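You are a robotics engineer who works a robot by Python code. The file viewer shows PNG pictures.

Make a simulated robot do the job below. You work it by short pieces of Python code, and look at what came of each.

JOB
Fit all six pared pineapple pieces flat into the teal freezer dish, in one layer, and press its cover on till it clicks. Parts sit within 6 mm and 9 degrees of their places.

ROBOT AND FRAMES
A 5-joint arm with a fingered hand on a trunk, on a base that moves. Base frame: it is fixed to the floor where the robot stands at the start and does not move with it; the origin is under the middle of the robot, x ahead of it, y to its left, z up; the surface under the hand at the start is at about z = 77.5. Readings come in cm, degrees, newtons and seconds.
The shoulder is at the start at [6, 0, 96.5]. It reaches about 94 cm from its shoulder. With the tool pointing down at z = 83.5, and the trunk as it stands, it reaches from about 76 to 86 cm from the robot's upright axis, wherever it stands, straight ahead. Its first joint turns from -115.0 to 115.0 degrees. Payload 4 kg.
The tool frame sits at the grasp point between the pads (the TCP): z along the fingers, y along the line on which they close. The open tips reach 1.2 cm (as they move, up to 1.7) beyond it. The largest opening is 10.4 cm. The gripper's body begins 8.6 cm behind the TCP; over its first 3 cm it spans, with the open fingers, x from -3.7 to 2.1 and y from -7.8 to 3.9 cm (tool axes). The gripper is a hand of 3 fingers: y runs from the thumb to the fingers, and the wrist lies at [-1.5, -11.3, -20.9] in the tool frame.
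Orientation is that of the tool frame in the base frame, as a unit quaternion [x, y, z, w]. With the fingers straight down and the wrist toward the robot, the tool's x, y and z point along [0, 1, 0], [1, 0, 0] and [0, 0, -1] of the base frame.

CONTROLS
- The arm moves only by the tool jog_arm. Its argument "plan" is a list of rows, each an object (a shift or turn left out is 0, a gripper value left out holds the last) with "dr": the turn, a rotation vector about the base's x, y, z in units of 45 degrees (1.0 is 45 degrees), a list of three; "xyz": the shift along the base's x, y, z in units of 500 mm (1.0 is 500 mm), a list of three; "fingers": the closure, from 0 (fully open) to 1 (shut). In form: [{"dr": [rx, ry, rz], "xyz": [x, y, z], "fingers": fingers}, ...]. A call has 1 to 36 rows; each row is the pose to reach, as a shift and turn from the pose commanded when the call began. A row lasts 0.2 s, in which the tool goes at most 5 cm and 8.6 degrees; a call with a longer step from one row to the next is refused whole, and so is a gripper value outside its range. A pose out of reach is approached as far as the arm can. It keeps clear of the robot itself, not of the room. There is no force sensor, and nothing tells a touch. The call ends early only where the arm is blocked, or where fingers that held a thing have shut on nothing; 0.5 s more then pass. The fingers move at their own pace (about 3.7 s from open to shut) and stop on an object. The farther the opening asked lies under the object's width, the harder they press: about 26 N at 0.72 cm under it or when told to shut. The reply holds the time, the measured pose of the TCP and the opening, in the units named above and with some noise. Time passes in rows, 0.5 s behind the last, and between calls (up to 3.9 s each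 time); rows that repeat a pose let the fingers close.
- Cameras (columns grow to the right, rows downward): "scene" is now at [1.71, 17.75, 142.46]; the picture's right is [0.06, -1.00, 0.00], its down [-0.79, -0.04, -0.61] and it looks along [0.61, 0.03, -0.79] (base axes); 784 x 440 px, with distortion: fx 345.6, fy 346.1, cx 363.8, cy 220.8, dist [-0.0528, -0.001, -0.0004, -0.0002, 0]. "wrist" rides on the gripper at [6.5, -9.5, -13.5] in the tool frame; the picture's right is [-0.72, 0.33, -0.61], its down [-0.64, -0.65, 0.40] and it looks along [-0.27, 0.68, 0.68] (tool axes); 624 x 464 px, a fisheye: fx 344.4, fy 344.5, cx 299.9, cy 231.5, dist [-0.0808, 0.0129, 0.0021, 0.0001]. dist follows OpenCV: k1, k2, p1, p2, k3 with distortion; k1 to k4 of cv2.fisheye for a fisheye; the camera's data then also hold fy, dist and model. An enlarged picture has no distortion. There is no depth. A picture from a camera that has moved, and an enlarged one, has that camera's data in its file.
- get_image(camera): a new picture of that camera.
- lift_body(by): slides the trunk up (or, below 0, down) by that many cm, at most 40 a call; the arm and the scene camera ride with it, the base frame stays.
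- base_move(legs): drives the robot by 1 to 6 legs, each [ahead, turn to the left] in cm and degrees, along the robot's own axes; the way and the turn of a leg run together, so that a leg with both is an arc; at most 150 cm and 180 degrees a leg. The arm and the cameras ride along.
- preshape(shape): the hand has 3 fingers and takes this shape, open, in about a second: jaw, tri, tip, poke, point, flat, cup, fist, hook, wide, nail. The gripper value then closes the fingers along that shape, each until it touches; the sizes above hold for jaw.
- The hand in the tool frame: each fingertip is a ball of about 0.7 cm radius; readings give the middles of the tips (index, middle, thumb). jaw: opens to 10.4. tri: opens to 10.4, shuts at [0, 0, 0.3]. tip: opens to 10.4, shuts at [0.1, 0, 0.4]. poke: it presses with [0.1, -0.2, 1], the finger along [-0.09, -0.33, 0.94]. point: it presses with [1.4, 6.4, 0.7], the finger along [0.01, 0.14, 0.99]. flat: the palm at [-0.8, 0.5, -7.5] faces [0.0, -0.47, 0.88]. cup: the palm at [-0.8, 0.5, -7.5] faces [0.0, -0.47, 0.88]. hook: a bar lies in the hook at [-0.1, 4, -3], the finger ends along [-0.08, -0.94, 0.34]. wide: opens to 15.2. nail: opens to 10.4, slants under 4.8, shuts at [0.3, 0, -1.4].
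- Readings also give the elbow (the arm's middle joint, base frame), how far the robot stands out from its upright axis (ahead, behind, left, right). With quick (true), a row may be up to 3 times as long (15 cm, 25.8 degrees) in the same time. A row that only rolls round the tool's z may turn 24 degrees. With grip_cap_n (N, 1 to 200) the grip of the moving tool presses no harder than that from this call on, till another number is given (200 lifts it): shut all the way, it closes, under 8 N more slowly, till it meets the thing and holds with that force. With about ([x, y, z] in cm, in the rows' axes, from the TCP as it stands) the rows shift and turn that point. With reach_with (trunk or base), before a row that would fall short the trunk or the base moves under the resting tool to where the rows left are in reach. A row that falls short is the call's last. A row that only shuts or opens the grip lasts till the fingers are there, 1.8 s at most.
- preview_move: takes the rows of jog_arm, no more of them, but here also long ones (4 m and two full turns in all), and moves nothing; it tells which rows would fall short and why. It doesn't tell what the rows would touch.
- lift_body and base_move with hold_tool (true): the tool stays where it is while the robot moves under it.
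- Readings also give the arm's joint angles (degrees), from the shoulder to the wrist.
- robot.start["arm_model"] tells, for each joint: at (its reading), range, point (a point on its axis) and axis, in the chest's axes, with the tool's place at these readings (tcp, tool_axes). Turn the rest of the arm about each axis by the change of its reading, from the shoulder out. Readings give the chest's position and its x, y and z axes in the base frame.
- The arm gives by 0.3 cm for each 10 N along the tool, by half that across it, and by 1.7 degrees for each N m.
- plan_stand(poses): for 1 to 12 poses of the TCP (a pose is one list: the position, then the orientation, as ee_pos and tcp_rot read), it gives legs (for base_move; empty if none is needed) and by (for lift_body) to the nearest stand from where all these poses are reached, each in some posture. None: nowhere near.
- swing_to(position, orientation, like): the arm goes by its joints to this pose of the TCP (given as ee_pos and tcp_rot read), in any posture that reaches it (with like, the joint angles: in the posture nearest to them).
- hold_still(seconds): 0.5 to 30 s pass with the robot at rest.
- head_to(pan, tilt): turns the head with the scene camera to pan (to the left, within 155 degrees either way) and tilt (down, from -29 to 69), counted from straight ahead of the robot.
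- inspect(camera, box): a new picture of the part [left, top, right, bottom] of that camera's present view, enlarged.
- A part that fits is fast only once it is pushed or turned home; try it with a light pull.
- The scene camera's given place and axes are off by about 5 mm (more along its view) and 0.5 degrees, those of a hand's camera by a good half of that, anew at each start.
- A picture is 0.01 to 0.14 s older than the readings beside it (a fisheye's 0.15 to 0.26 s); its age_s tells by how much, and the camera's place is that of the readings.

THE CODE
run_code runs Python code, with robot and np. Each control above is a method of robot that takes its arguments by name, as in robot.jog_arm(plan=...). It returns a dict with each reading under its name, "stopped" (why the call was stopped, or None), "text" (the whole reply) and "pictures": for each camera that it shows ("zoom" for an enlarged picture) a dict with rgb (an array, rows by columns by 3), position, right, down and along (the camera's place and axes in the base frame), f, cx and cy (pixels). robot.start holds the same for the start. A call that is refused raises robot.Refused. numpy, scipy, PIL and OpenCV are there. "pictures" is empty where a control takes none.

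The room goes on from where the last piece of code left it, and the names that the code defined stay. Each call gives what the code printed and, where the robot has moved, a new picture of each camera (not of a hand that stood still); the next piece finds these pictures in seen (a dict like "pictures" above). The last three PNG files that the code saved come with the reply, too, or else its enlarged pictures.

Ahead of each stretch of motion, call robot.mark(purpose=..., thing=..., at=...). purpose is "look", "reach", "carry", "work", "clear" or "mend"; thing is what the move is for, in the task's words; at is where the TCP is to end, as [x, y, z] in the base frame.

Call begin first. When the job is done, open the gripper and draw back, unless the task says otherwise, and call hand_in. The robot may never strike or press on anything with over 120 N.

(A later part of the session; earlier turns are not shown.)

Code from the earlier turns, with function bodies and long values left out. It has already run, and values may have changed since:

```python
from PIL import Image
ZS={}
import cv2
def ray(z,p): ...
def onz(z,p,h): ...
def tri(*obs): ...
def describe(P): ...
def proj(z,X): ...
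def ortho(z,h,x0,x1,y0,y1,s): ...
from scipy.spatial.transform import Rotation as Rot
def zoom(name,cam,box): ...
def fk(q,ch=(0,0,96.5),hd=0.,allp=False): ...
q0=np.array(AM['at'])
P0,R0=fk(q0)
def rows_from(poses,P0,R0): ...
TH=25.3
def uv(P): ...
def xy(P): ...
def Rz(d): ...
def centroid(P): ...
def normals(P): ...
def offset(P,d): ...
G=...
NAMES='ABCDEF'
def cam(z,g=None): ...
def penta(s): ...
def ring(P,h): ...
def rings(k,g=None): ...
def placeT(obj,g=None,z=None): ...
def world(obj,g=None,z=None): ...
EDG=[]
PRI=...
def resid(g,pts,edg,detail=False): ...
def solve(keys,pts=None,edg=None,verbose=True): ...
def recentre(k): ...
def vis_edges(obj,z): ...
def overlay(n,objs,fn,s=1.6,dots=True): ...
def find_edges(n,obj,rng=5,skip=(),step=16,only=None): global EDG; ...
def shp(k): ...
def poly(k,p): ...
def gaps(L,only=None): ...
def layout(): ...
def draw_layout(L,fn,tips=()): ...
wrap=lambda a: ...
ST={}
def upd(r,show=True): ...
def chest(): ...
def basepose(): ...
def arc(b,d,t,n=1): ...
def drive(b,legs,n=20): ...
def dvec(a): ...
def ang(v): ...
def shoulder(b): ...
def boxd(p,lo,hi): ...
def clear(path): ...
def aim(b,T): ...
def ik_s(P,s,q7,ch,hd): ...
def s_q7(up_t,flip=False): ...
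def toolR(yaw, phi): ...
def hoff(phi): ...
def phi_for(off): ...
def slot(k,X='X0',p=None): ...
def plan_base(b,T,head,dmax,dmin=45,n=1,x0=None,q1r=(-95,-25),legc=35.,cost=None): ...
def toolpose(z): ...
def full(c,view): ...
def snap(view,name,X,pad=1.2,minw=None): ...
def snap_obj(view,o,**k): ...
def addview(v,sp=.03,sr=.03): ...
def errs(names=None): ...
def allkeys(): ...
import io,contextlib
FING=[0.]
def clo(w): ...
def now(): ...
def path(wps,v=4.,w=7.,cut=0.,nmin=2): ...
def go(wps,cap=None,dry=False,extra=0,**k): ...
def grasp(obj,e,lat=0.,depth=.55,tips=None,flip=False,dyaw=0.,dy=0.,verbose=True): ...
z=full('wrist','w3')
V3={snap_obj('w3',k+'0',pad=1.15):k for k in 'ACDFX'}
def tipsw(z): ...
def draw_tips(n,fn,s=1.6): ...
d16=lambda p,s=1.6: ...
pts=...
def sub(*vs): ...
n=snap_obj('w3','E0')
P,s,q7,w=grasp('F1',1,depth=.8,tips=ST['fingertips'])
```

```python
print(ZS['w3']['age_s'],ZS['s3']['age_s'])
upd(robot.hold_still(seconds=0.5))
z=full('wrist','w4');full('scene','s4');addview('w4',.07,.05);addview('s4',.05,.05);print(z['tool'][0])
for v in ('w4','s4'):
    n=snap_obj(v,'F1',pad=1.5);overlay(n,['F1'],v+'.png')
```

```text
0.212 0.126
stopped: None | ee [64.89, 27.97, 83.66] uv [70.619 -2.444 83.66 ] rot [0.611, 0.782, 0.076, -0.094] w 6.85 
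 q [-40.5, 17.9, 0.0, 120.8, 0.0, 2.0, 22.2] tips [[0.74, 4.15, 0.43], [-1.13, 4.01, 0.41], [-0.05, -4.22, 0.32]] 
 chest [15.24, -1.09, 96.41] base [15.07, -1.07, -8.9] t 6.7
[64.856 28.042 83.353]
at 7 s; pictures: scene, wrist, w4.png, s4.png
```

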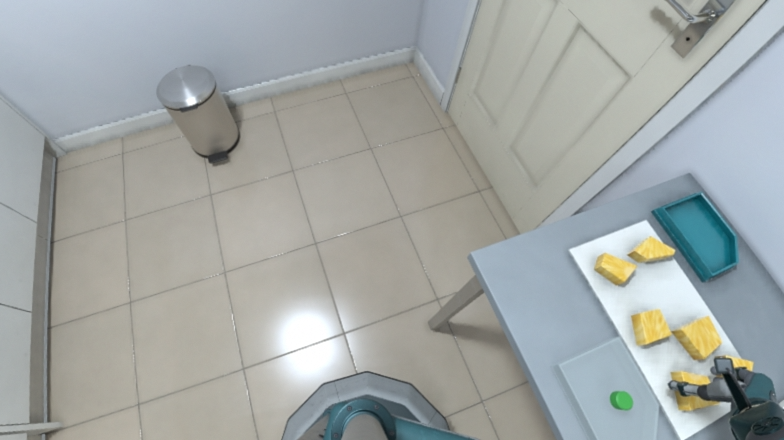

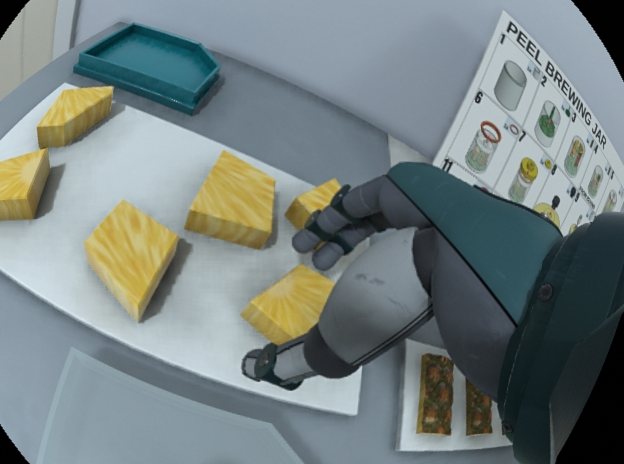

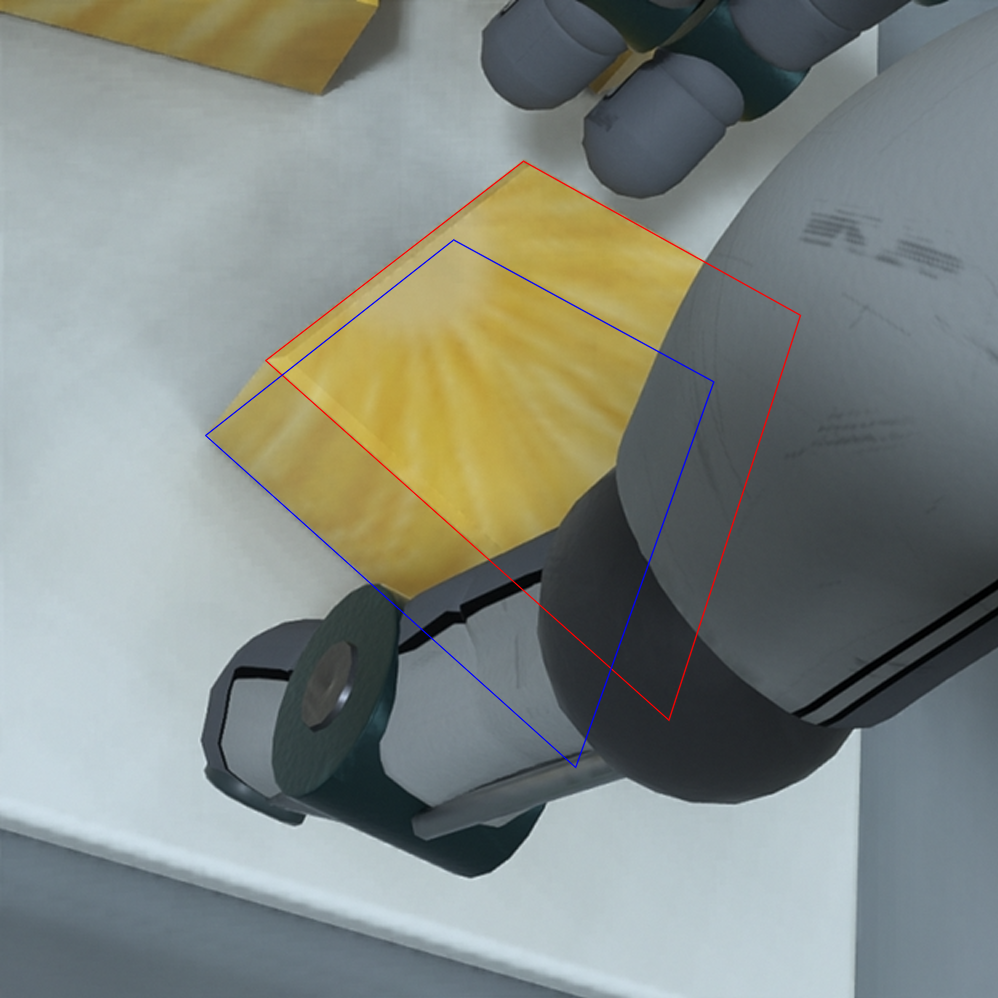

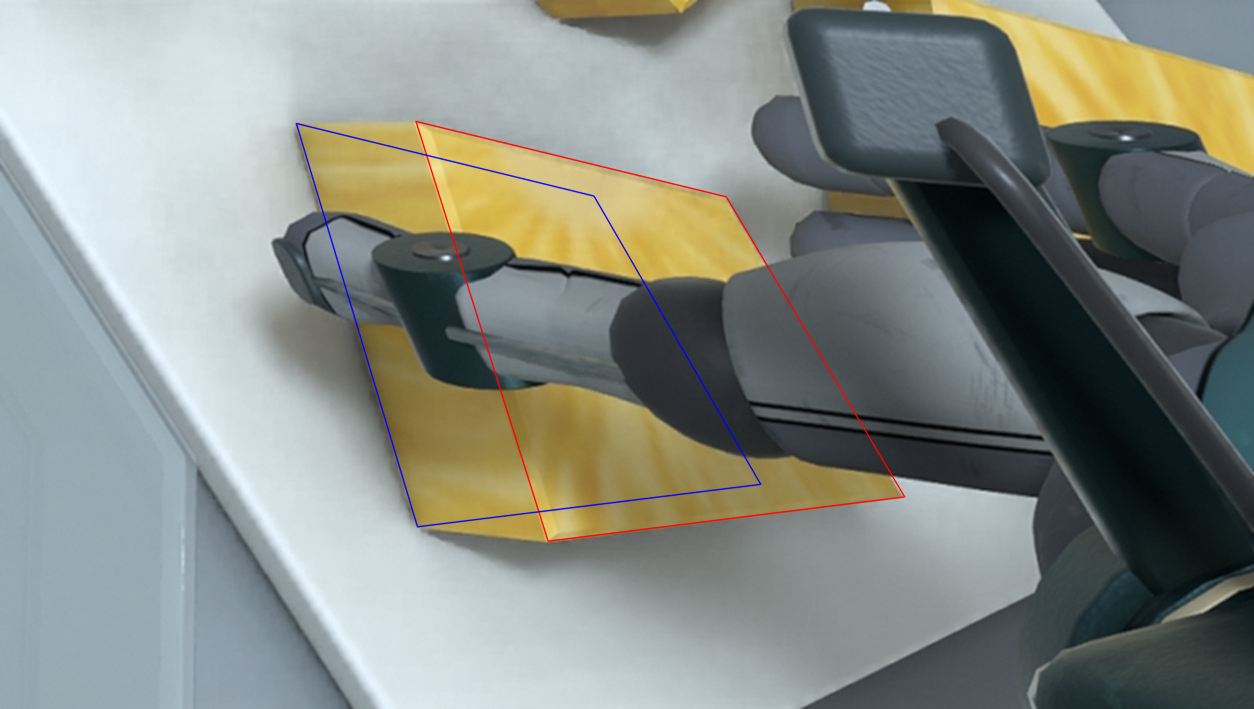

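```python
EDG=[e for e in EDG if ZS[e[0]]['view']!='w3'];G.pop('vieww3')
V4={snap_obj('w4',o,pad=1.15):o for o in ['A0','C0','D0','X0']};V4['w4_F1']='F1'
for n,o in V4.items(): find_edges(n,o,rng=8 if o[0] in NAMES else 3)
solve(['vieww4'],[],[e for e in sub('w4') if e[1]!='X0'])
for n,o in V4.items(): find_edges(n,o,rng=3)
solve(allkeys(),verbose=False);print({k:G[k] for k in('wrist','zt','zb','H','shapeX','vieww4','poseF1')})
def true_tool(v):
    P,R=ZS[v]['tool'];d=G['view'+v];D=Rot.from_rotvec(d[3:],degrees=True).as_matrix();c=ZS[v]['position']
    return c+d[:3]+D@(P-c),D@R
TIPS=[[.6,3.3,.25],[-1.12,3.3,.27],[0,-3.3,.2]]
off=now()[0]-true_tool('w4')[0];print('off',off)
P,s,q7,w=grasp('F1',1,depth=.7,tips=TIPS,dyaw=-5,lat=.15)
robot.mark(purpose='reach',thing='pineapple piece for the front middle of the dish',at=P.round(1).tolist())
f=FING[0]
go([(P+off+[0,0,2.4],s,q7,f),(P+off,s,q7,f)],v=1.6,cut=.6,cap=10,extra=1)
z=full('wrist','w5');addview('w5',.07,.05);print(z['tool'][0])
n=snap('w5','tips',np.r_[tipsw(z),world('F1')['bot']],pad=1.4);overlay(n,['F1'],'a.png');draw_tips(n,'a.png')
```

```text
rms 0.411421971795853 173
vieww4 [-0.009 -0.022  0.013  0.087  0.024 -0.019] +- [0.011 0.007 0.01  0.018 0.031 0.014]
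{'wrist': array([ 0.107, -0.131, -0.546,  0.135, -0.102, -0.1  ]), 'zt': array([77.288]), 'zb': array([0.927]), 'H': array([2.492]), 'shapeX': array([10.978, 15.068,  3.973,  4.48 ,  0.432,  2.593,  1.147,  0.404,  1.105,  0.1  ]), 'vieww4': array([ 0.017, -0.034,  0.075,  0.042,  0.015, -0.022]), 'poseF1': array([67.364, 26.339,  0.054])}
off [0.037 0.031 0.047]
phi 15.4 width 5.45 along edges ['1.4/4.5', '3.1/4.5', '2.4/6.2'] depths [0.7   1.177 0.811] P [67.544 26.418 80.089]
7 rows; q end [-37.5  23.7   0.  119.4   0.   -2.7  24.6] q6 max 2 every row is in reach
stopped: None | ee [67.59, 26.56, 80.23] uv [72.458 -4.873 80.23 ] rot [0.641, 0.756, 0.085, -0.103] w 6.9 
 q [-37.5, 23.8, 0.0, 118.8, 0.0, -2.1, 24.5] tips [[0.57, 4.14, 0.38], [-1.13, 4.01, 0.41], [-0.05, -4.22, 0.32]] 
 chest [15.26, -1.08, 96.41] base [15.07, -1.07, -8.9] t 8.2
["joints allow a turn about the tool's z of: [0.0, 0.0]"]
 aimed [67.58  26.449 80.135] model now [67.776 26.573 80.258]
[67.661 26.683 80.139]
at 8 s; pictures: scene, wrist, a.png
```

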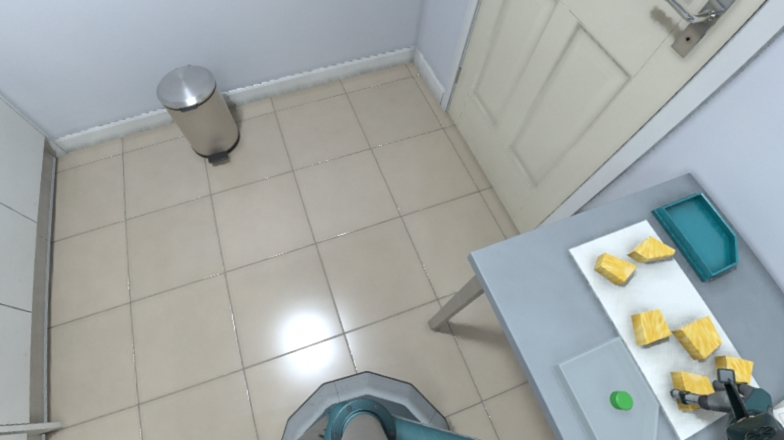

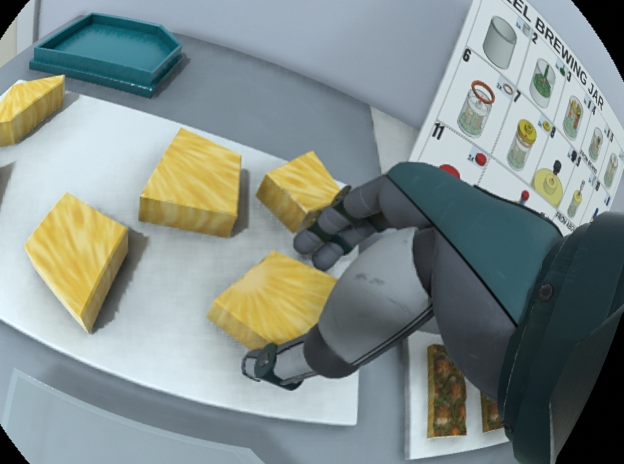

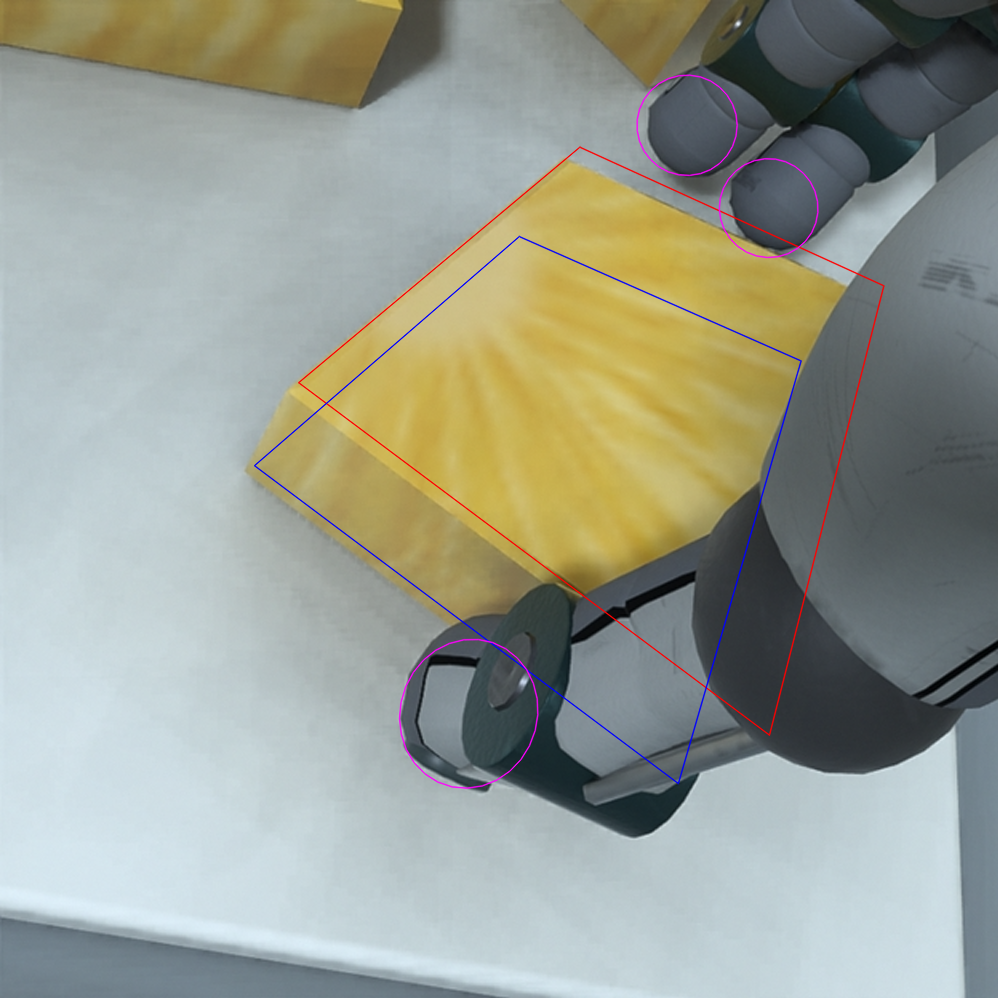

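```python
for v in [k[4:] for k in G if k.startswith('view')]: PRI['view'+v]=(np.zeros(6),np.array([.1]*3+[.08]*3))
def register(v,objs,pre=(),rng=14):
    V={snap_obj(v,o,pad=1.2):o for o in objs};V.update(dict(pre));V.pop(None,None)
    for r in (rng,6,3):
        for n,o in V.items():
            if o[0] in NAMES or r==3: find_edges(n,o,rng=r)
        solve(['view'+v],[],sub(v),verbose=r==3)
    return V
V5=register('w5',['C0','D0','E0'],{'w5_tips':'F1'});errs(V5);print(true_tool('w5')[0])
def grip(f,cap=None,n=1):
    r=robot.jog_arm(plan=[{'fingers':float(f)}]*n,**({'grip_cap_n':cap} if cap else {}));FING[0]=float(f);return upd(r)
grip(1.,10)
z=full('wrist','w6');addview('w6',.1,.08);full('scene','s6');addview('s6',.1,.08)
V6=register('w6',['C0','D0']);print(true_tool('w6')[0])
n=snap('w6','tips',np.r_[tipsw(z),world('F1')['bot']],pad=1.4);overlay(n,['F1'],'a.png');draw_tips(n,'a.png')
```

```text
rms 0.5019441037371922 172
vieww5 [-0.029 -0.081  0.439 -0.017  0.067 -0.022] +- [0.009 0.013 0.01  0.038 0.029 0.018]
w5_C0 Cs0:-0.5(10) Cs1v:-0.0(3) Cb1:-0.3(10) Cb2:-0.1(10) Cb3v:-0.0(5) Cs3:-0.0(10)
w5_D0 Dt0:0.3(10) Ds1:0.3(8) Ds2v:0.1(5) Db2:0.2(10) Db3v:-0.4(6) Ds3:-0.2(10)
w5_E0 Et0:0.0(9) Eb1:0.7(4) Eb2:0.2(10) Eb3v:0.2(8) Es3:0.5(10)
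w5_tips Fs0:0.2(10) Fs1:-0.2(10) Fb3:-0.0(5) Fb0v:0.0(3)
[67.614 26.595 80.567]
stopped: None | ee [67.57, 26.53, 80.24] uv [72.427 -4.891 80.24 ] rot [0.642, 0.755, 0.084, -0.102] w 4.73 
 q [-37.5, 23.8, 0.0, 118.9, 0.0, -2.1, 24.5] tips [[0.53, 2.69, 0.47], [-1.07, 2.97, 0.39], [0.05, -3.39, 0.27]] 
 chest [15.25, -1.09, 96.41] base [15.07, -1.07, -8.9] t 9.9
["joints allow a turn about the tool's z of: [0.0, 0.0]"]
rms 0.2871000190444335 103
vieww6 [ 0.036 -0.083  0.022 -0.017  0.058  0.02 ] +- [0.016 0.021 0.015 0.067 0.044 0.032]
[67.654 26.577 80.153]
at 10 s; pictures: scene, wrist, a.png
```

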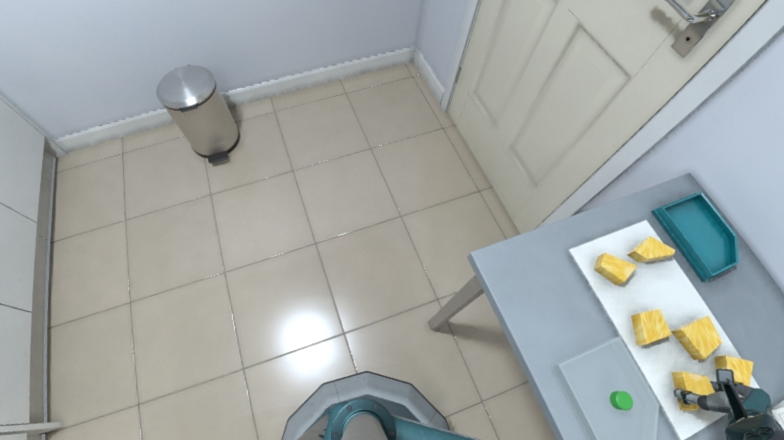

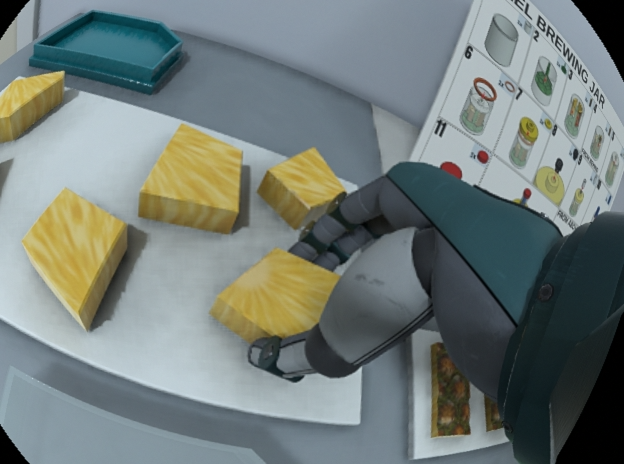

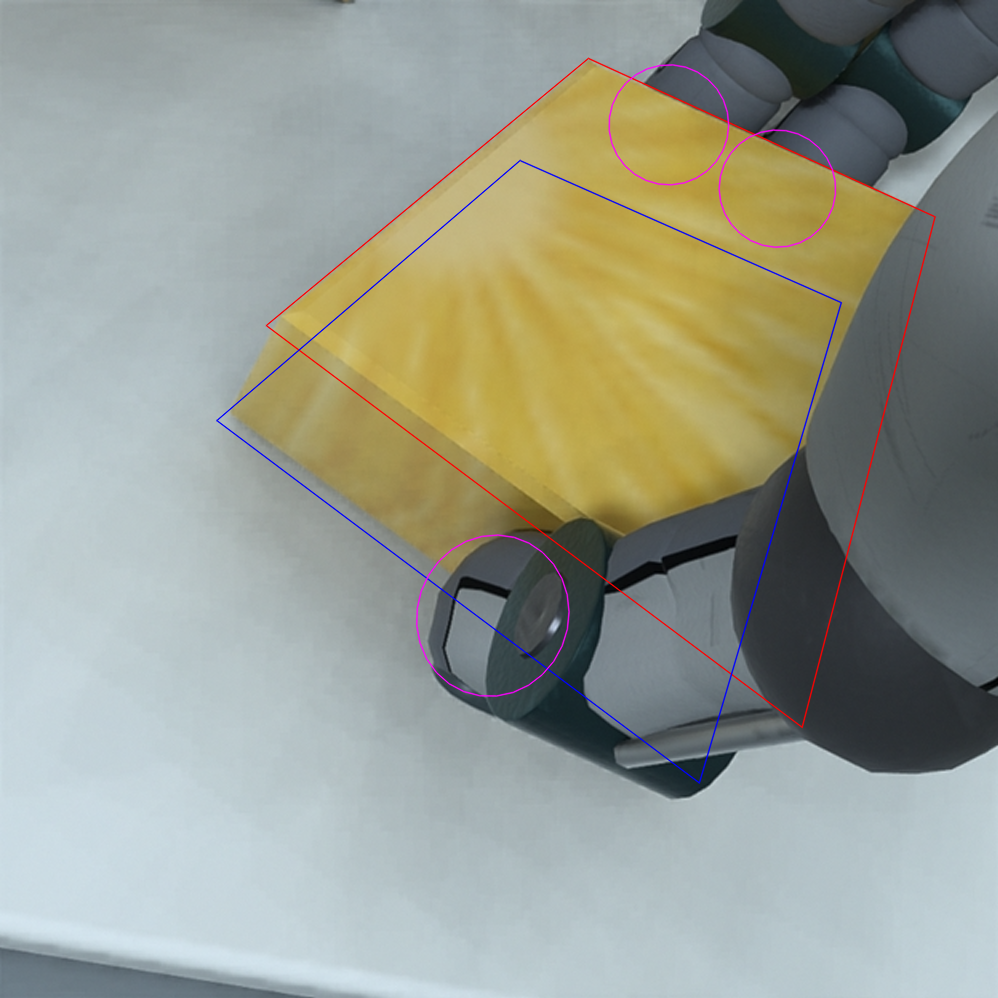

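```python
HOLD0={}
def true_tool(v,g=None):
    g=g or G;P,R=ZS[v]['tool'];d=g['view'+v];D=Rot.from_rotvec(d[3:],degrees=True).as_matrix();c=ZS[v]['position']
    return c+d[:3]+D@(P-c),D@R
def placeT(obj,g=None,z=None):
    g=g or G;p=g['pose'+obj];k=obj[0]
    if obj[1]=='h':
        Pt,Rt_=true_tool('w'+z['view'][1:],g);return Rt_@Rot.from_rotvec(p[3:],degrees=True).as_matrix()@HOLD0[obj],Pt+Rt_@p[:3]
    if len(p)==6: return Rot.from_euler('xyz',p[3:],degrees=True).as_matrix(),p[:3]
    h=g['zt'][0]+(0 if k in 'XL' else g['shapeX'][6] if obj[1]=='d' else g['zb'][0])
    return Rz(p[2]),np.array([p[0],p[1],h])
def fitobj(o,pics,rngs=(16,6,3),keys=None,skip=()):
    for r in rngs:
        for n in pics: find_edges(n,o,rng=r,skip=skip)
        solve(keys or ['pose'+o],[],[e for e in EDG if e[1]==o and e[0] in pics],verbose=r==rngs[-1])
    errs(pics)
def tohand(o,h,v):
    R,t=placeT(o,None,ZS[v]);Pt,Rt_=true_tool(v);HOLD0[h]=Rt_.T@R;G['pose'+h]=np.r_[Rt_.T@(t-Pt),0,0,0];PRI['pose'+h]=(G['pose'+h].copy(),np.array([.1,.1,.1,1.5,1.5,1.5]))
G['poseF2']=G['poseF1'].copy();register('s6',['C0','D0']);n=snap_obj('s6','F2');fitobj('F2',['w6_tips',n]);tohand('F2','Fh','w6');print(G['poseFh'])
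def level(h,flip=False):
    Rh=Rot.from_rotvec(G['pose'+h][3:],degrees=True).as_matrix()@HOLD0[h];return Rh,G['pose'+h][:3],s_q7(Rh[:,2],flip)
def need(h,target):
    """TCP (u,v) and arm heading that set the held part level at target (x,y,yaw)"""
    Rh,t,(s,q7)=level(h);R=Rz(target[2])@Rh.T;P=np.array([*target[:2],0])-R@t
    Rq=fk([0,50,0,50,0,s-100,q7])[1];return uv(P[:2]),wrap(ang((R@Rq.T)[:,0])-TH)
T,hd=need('Fh',slot('F'));print(T,hd)
legs,b2=plan_base(basepose(),T,hd,78,x0=[[-18,-60],[-105,-60]],legc=37)
print(aim(b2,uv(G['poseA0'][:2])))
P,R,s,q7=now();Pl=np.array([*xy(shoulder(basepose())+60*dvec(basepose()[2]+70)),86.])
robot.mark(purpose='carry',thing='pineapple piece for the front middle of the dish',at=[*xy(T).round(1).tolist(),80.4])
go([(P+[0,0,4.5],s,q7,1),(Pl,s,q7,1)],v=3.2,cut=.6)
upd(robot.lift_body(by=10))
z=full('wrist','w7');addview('w7',.1,.08);n=snap_obj('w7','Fh');overlay(n,['Fh'],'a.png')
```

```text
rms 0.20037944477553726 94
views6 [-0.022 -0.012  0.022 -0.006 -0.006  0.016] +- [0.038 0.061 0.064 0.055 0.041 0.027]
rms 0.6702528377510547 49
poseF2 [67.547 26.302  0.163] +- [0.006 0.004 0.114]
w6_tips Fs0:-0.2(10) Fb3:0.5(5) Fb0v:0.5(4)
s6_F2 Fs0:-0.1(10) Fs2:0.2(3) Fs3v:-0.1(5) Fb3:-0.7(8) Fb0v:0.3(4)
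[-0.753 -0.142  1.804  0.     0.     0.   ]
[93.192 18.371] -73.10948678736
False legs [ -98.458 -142.88   -54.736   79.52 ] end [ 70.652  98.748 -97.594] aim [-72.594  78.001 -25.   ] clear [37.    33.179 35.348]
(np.float64(-81.39260667727008), np.float64(74.82744004490831), np.float64(-16.20114393283123))
13 rows; q end [-67.3  24.4   0.  105.6   0.   10.6  24.5] q6 max 11 every row is in reach
stopped: None | ee [50.25, 50.26, 85.95] uv [66.909 23.964 85.95 ] rot [0.426, 0.895, 0.056, -0.121] w 4.58 
 q [-67.3, 24.4, 0.0, 105.8, 0.0, 10.4, 24.5] tips [[0.67, 2.63, 0.41], [-1.14, 2.91, 0.39], [0.1, -3.38, 0.39]] 
 chest [15.25, -1.07, 96.41] base [15.07, -1.07, -8.9] t 12.9
["joints allow a turn about the tool's z of: [0.0, 0.0]"]
 aimed [50.205 50.489 86.   ] model now [50.156 50.439 85.924]
stopped: None | ee [50.01, 50.49, 95.8] uv [66.79  24.275 95.8  ] rot [0.426, 0.895, 0.057, -0.121] w 4.57 
 q [-67.4, 24.4, 0.0, 105.9, 0.0, 10.2, 24.6] tips [[0.67, 2.63, 0.41], [-1.14, 2.91, 0.39], [0.1, -3.38, 0.39]] 
 chest [15.21, -1.15, 106.49] base [15.07, -1.07, -8.9] t 14.7
at 15 s; pictures: scene, wrist, a.png
```

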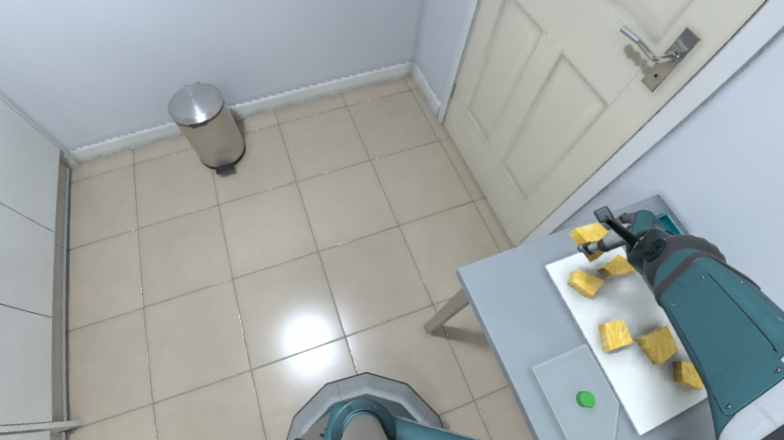

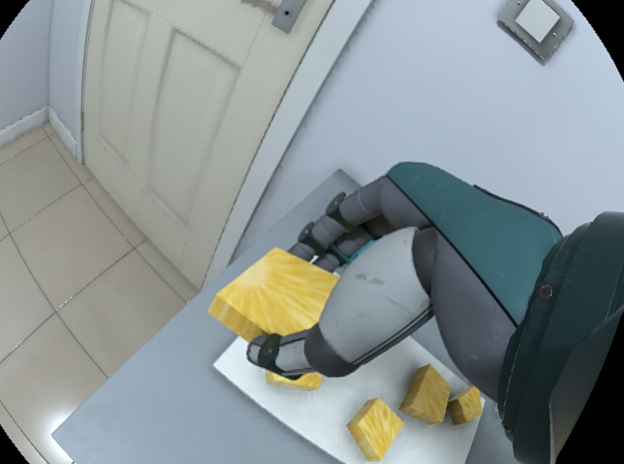

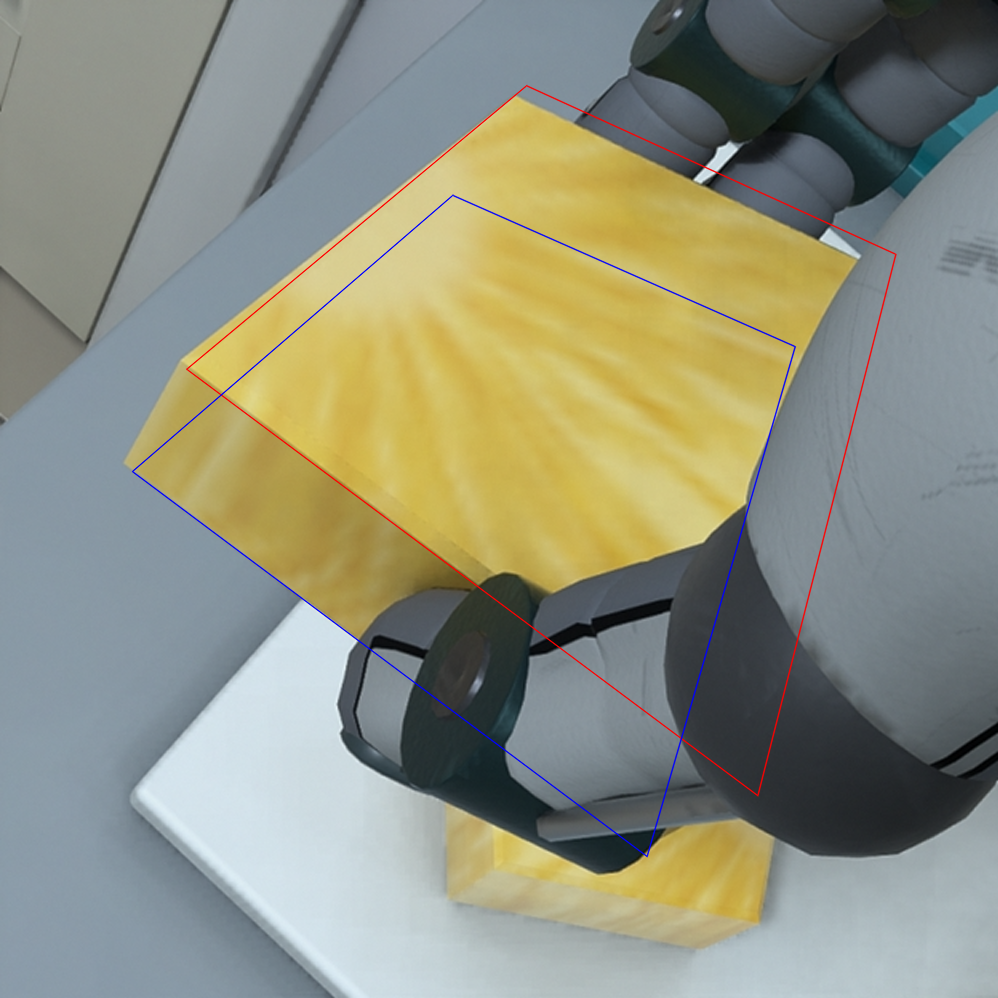

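```python
def resid(g,pts,edg,detail=False):
    C={};W={};RG={};out=[]
    def get(n,o):
        z=ZS[n];v=z['view']
        if v not in C: c=cam(z,g);C[v]=(c['position'],np.stack([c['right'],c['down'],c['along']],1))
        key=(o,v)
        if key not in W: R,t=placeT(o,g,z);p,M=C[v];W[key]=(M.T@R,M.T@(t-p))
        if o[0] not in RG: RG[o[0]]=rings(o[0],g)
        return z,W[key],RG[o[0]]
    def pj(z,T,X): c=T[0]@X+T[1];return np.array([c[0]/c[2]*z['f']+z['cx'],c[1]/c[2]*z['f']+z['cy']])
    for n,o,rg,i,p in pts:
        z,T,r=get(n,o);out.append((pj(z,T,r[rg][i])-p)/2.)
    for e in edg:
        n,o,a,b,Q=e[:5];z,T,r=get(n,o)
        A,B=[pj(z,T,np.array([*x[1],g['H'][0]]) if x[0]=='pt' else r[x[0]][x[1]]) for x in(a,b)];d=(B-A)/np.hypot(*(B-A))
        out.append(((Q-A)@[-d[1],d[0]])/(e[5] if len(e)>5 else 0.8))
    return out if detail else np.concatenate(out)
def errs(names):
    for n in names:
        e=[x for x in EDG if x[0]==n];r=resid(G,[],e,True);t=[y[0] for x,y in zip(e,r) if x[2][0]=='pt']
        print(n,' '.join('%s%s%d%s:%.1f(%d)'%(x[1][0],x[2][0][0],x[2][1],'v' if x[2][0]!=x[3][0] else '',-np.median(y)*.8,len(y)) for x,y in zip(e,r) if x[2][0]!='pt'),('tex %d rms %.2f'%(len(t),np.sqrt(np.mean(np.square(t)))) if t else ''))
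TS=40;TGX,TGY=np.meshgrid((np.arange(400)-200)/TS,(np.arange(400)-200)/TS)
def rectify(n,o):
    z=ZS[n];R,t=placeT(o,None,z);X=np.stack([TGX,TGY,np.full_like(TGX,G['H'][0])],-1)@R.T+t;p=proj(cam(z),X).astype(np.float32)
    im=cv2.remap(cv2.GaussianBlur(z['rgb'].astype(np.float32),(0,0),.7),p[...,0],p[...,1],cv2.INTER_LINEAR)
    m=np.zeros((400,400),np.uint8);cv2.fillPoly(m,[np.round(offset(shp(o[0]),-.25)*TS+200).astype(np.int32)],1)
    m&=cv2.erode(((im[...,0]-im[...,2]>25)&(im[...,0]>90)).astype(np.uint8),np.ones((9,9),np.uint8));m=m.astype(np.float32)
    I=np.log(im@np.float32([.3,.5,.2])+1);bl=lambda a,s:cv2.GaussianBlur(a*m,(0,0),s)/(cv2.GaussianBlur(m,(0,0),s)+1e-6)
    B=bl(I,1.6)-bl(I,7);B=B/np.sqrt(bl(B*B,20)+1e-6);return B*m,m
REF={'A':('w_A','A0'),'B':('w_B','B0'),'C':('w_C','C0'),'D':('w2_D0','D0'),'E':('w2_E0','E0'),'F':('w2_F0','F0')}
def find_tex(n,o,fn=None):
    global EDG
    EDG=[e for e in EDG if not(e[0]==n and e[1]==o and e[2][0]=='pt')]
    A,ma=rectify(*REF[o[0]]);B,mb=rectify(n,o);m=cv2.erode(ma*mb,np.ones((5,5),np.uint8));z=ZS[n];R,t=placeT(o,None,z);c=cam(z)
    if fn: Image.fromarray(np.clip(128+50*np.c_[A,B,(A-B)*m],0,255).astype(np.uint8)).save(fn)
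    gy,gx=np.gradient(A);h=15
    for y in range(20,380,20):
        for x in range(20,380,20):
            sl=np.s_[y-h:y+h+1,x-h:x+h+1];w=m[sl]>0
            if w.mean()<.55: continue
            J=np.c_[gx[sl][w],gy[sl][w]];Hs=J.T@J;d=np.zeros(2)
            for it in range(12):
                b=cv2.getRectSubPix(B,(2*h+1,2*h+1),(x+d[0],y+d[1]))[w];r=A[sl][w]-b;d+=np.linalg.solve(Hs+np.eye(2)*.5,J.T@r)
                if np.abs(d).max()>8: break
            cc=np.corrcoef(A[sl][w],b)[0,1]
            if not cc>.8 or np.abs(d).max()>6: continue
            ev,V=np.linalg.eigh(Hs);p=(np.array([x,y])-200)/TS;q=proj(c,R@np.array([*(p+d/TS),G['H'][0]])+t)
            for j in (0,1):
                sg=np.hypot(.6,10*r.std()/np.sqrt(ev[j]))
                if sg<2.5: EDG.append((n,o,('pt',p),('pt',p+V[:,1-j]*.3),q,sg))
def fitheld(h,pics,rngs=(16,6,3,3),skip=()):
    for i,r in enumerate(rngs):
        for n in pics:
            find_edges(n,h,rng=r,skip=skip)
            if i>0 and n[0]=='w': find_tex(n,h)
        solve(['pose'+h],[],[e for e in EDG if e[1]==h and e[0] in pics],verbose=i==len(rngs)-1)
    errs(pics)
def newheld(h,h2,sp=.15,sr=3):
    HOLD0[h2]=HOLD0[h];G['pose'+h2]=G['pose'+h].copy();PRI['pose'+h2]=(G['pose'+h].copy(),np.array([sp]*3+[sr]*3))
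newheld('Fh','Fh6');fitheld('Fh6',['w6_tips'])
newheld('Fh','Fh7');fitheld('Fh7',['w7_Fh']);find_tex('w7_Fh','Fh7','t.png')
full('scene','s7');addview('s7',.1,.08);register('s7',['B0','C0']);register('w7',['C0','D0']);n=snap_obj('s7','Fh7');overlay(n,['Fh7'],'b.png');overlay('w7_Fh',['Fh7'],'a.png')
WR=R0.T@(fk(q0,allp=True)[2][5]-P0);print(WR)
def need(h,target):
    """wrist (u,v) and arm-plane heading that set the held part level at target (x,y,yaw)"""
    Rh,t,(s,q7)=level(h);R=Rz(target[2])@Rh.T;P=np.array([*target[:2],0])-R@t
    Rq=fk([0,50,0,50,0,s-100,q7])[1];return uv((P+R@WR)[:2]),wrap(ang((R@Rq.T)[:,0])-TH)
with contextlib.redirect_stdout(io.StringIO()): layout()
for h in('Fh','Fh6','Fh7'): print(need(h,slot('F')),level(h)[2])
```

```text
rms 0.6052444328537447 163
poseFh6 [-0.753 -0.329  1.801  3.008 -0.401  0.559] +- [0.01  0.018 0.021 0.137 0.154 0.078]
w6_tips Fs0:-0.2(10) Fb3:0.5(5) Fb0v:0.5(4) Fs0:0.5(10) Fs1:0.2(10) Fb0v:-0.1(4) tex 133 rms 0.69
rms 0.6460390705495062 169
poseFh7 [-0.677 -0.404  1.805  3.42   0.237  1.693] +- [0.008 0.015 0.017 0.118 0.135 0.072]
w7_Fh Fs0:0.6(10) Fs1:0.5(10) Fb0v:-0.3(5) tex 138 rms 0.69
rms 0.18310310155532386 90
views7 [-0.015  0.003  0.037 -0.012 -0.021  0.023] +- [0.067 0.074 0.055 0.045 0.049 0.037]
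rms 0.5344705562448286 263
vieww7 [-0.106 -0.123  0.118 -0.033  0.067  0.049] +- [0.022 0.035 0.031 0.059 0.041 0.028]
[ -1.513 -11.343 -20.92 ]
(array([86.606, 30.008]), np.float64(-73.25507567526185)) [140.642  24.368]
(array([86.551, 30.996]), np.float64(-74.20143982318015)) [137.626  23.447]
(array([86.518, 31.063]), np.float64(-74.15206507868989)) [137.173  22.196]
at 15 s; pictures: t.png, b.png, a.png
```

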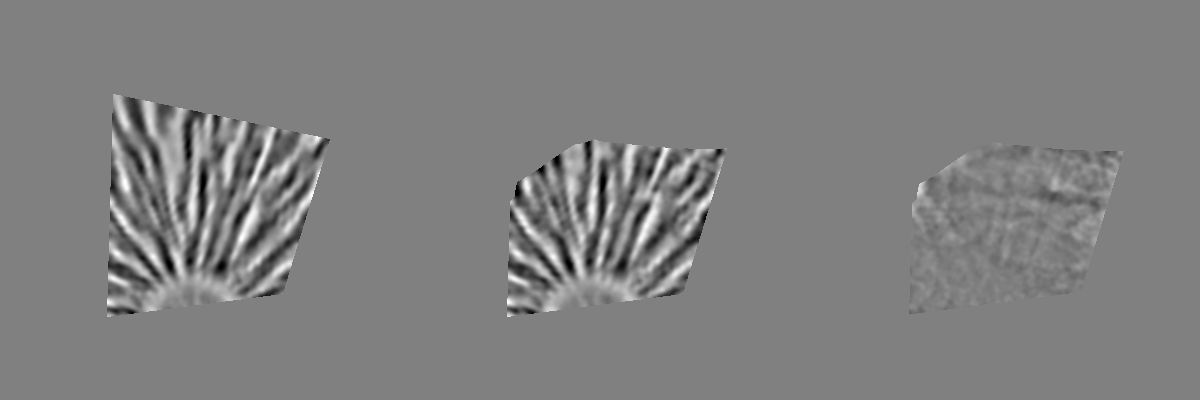

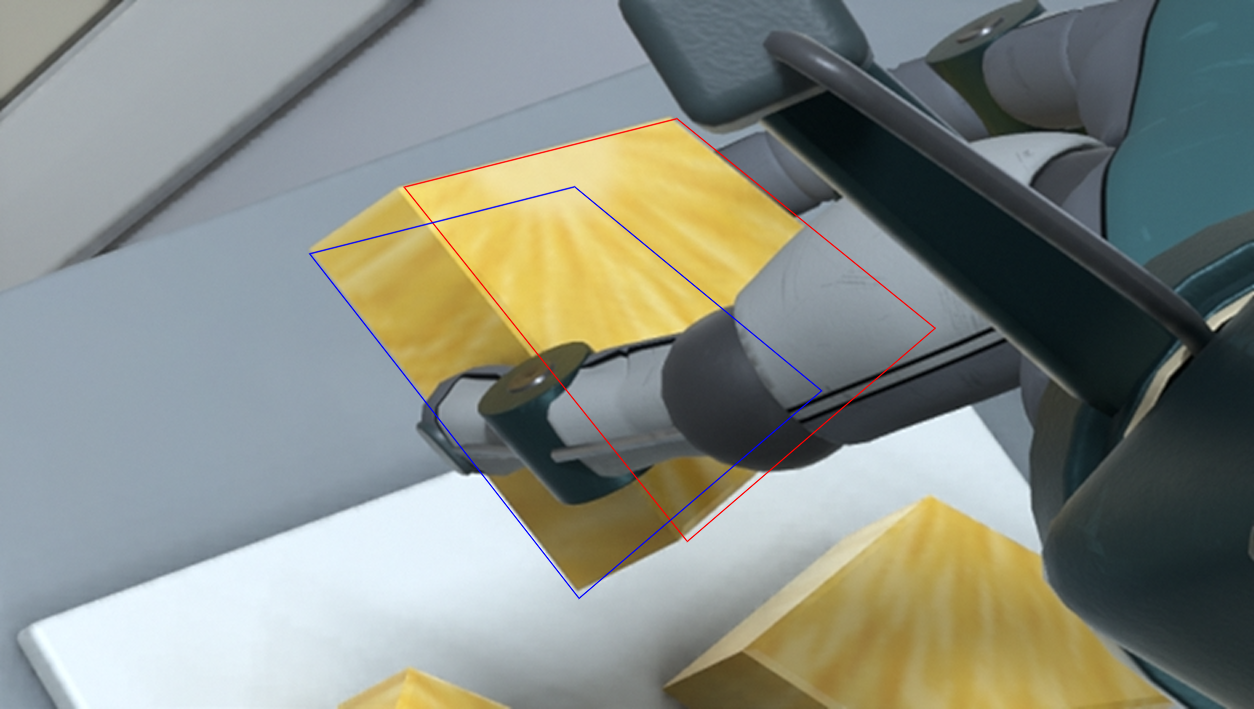

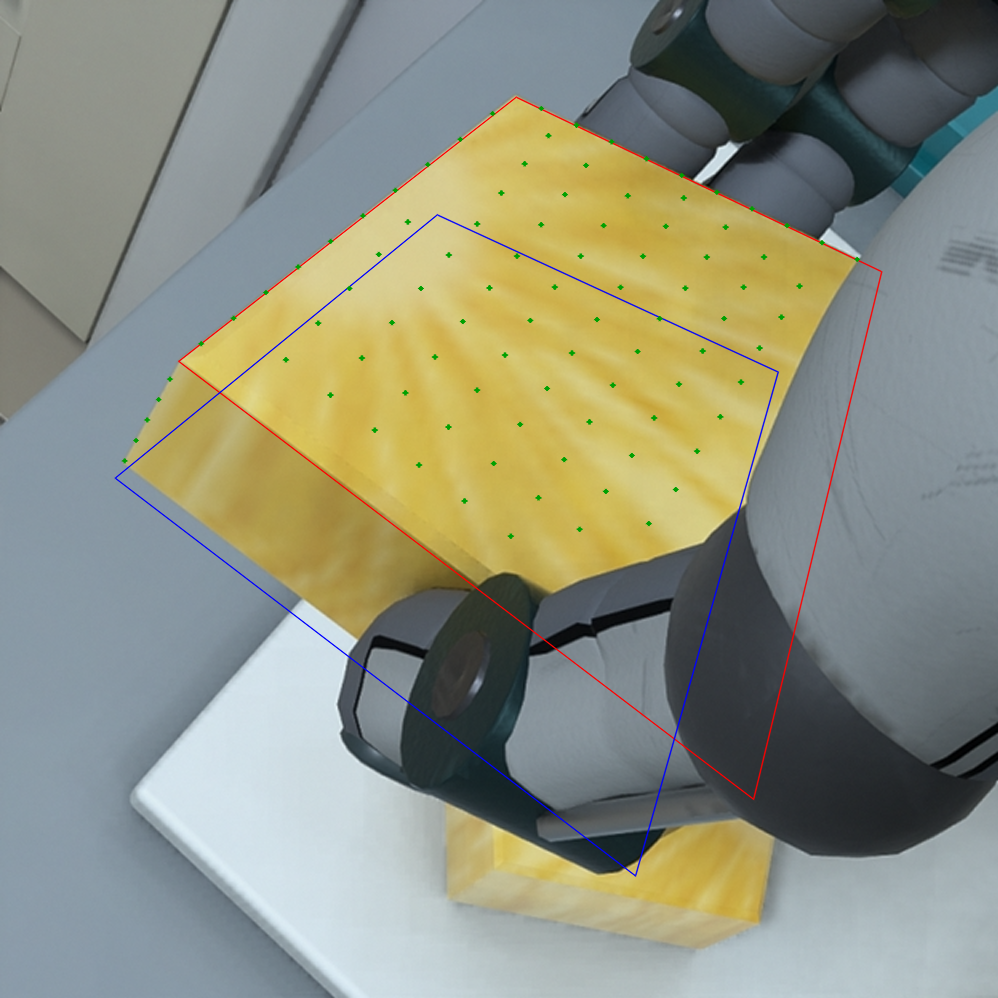

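```python
def placeT(obj,g=None,z=None):
    g=g or G;p=g['pose'+obj];k=obj[0]
    if obj[1]=='h':
        Pt,Rt_=true_tool('w'+z['view'][1:],g);Rh=Rot.from_rotvec(p[3:6],degrees=True).as_matrix()@HOLD0[obj];t=p[:3]
        if len(p)>6:
            A=Rz(ang(HOLD0[obj][1])+p[9]);S=A@np.diag(1+p[6:9]/100)@A.T;c=np.array([0,0,1.25]);t=t+Rh@(c-S@c);Rh=Rh@S
        return Rt_@Rh,Pt+Rt_@t
    if len(p)==6: return Rot.from_euler('xyz',p[3:],degrees=True).as_matrix(),p[:3]
    h=g['zt'][0]+(0 if k in 'XL' else g['shapeX'][6] if obj[1]=='d' else g['zb'][0])
    return Rz(p[2]),np.array([p[0],p[1],h])
def level(h,flip=False):
    Rh=Rot.from_rotvec(G['pose'+h][3:6],degrees=True).as_matrix()@HOLD0[h];return Rh,G['pose'+h][:3],s_q7(Rh[:,2],flip)
def newheld(h,h2,sp=.15,sr=3):
    HOLD0[h2]=HOLD0[h];p=G['pose'+h].copy();p=np.r_[p,-1.5,.5,.5,0] if len(p)==6 else p
    G['pose'+h2]=p;PRI['pose'+h2]=(p.copy(),np.array([sp]*3+[sr]*3+[3,1,1,10]))
newheld('Fh','Fh6');fitheld('Fh6',['w6_tips'],rngs=(16,10,6,3))
newheld('Fh6','Fh7');fitheld('Fh7',['w7_Fh'],rngs=(16,10,6,3));overlay('s7_Fh7',['Fh7'],'b.png');overlay('w7_Fh',['Fh7'],'a.png')
for h in('Fh','Fh6','Fh7'): print(need(h,slot('F')),level(h)[2])
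```

```text
rms 0.4948287792590264 174
poseFh6 [-0.761 -0.184  1.86   0.508 -0.016 -0.424 -3.284  0.477  0.503  1.142] +- [0.044 0.055 0.085 0.258 0.254 0.154 0.821 0.631 0.959 2.383]
w6_tips Fs0:-0.2(10) Fb3:0.5(5) Fb0v:0.5(4) Fs0:0.2(10) Fs1:-0.3(10) Fb3:-0.0(5) Fb0v:0.0(4) tex 135 rms 0.60
rms 0.43361801941879236 177
poseFh7 [-0.694 -0.215  1.885  0.22   0.672  0.465 -4.17   0.703  0.545  0.31 ] +- [0.044 0.055 0.085 0.253 0.23  0.145 0.804 0.626 0.949 1.65 ]
w7_Fh Fs0:0.1(10) Fs1:-0.2(10) Fb3:0.0(5) Fb0v:0.0(4) tex 138 rms 0.50
(array([86.606, 30.008]), np.float64(-73.25507567526185)) [140.642  24.368]
(array([86.708, 30.17 ]), np.float64(-73.930316833402)) [140.279  24.195]
(array([86.708, 30.013]), np.float64(-73.76496226841402)) [140.544  23.198]
at 15 s; pictures: b.png, a.png
```

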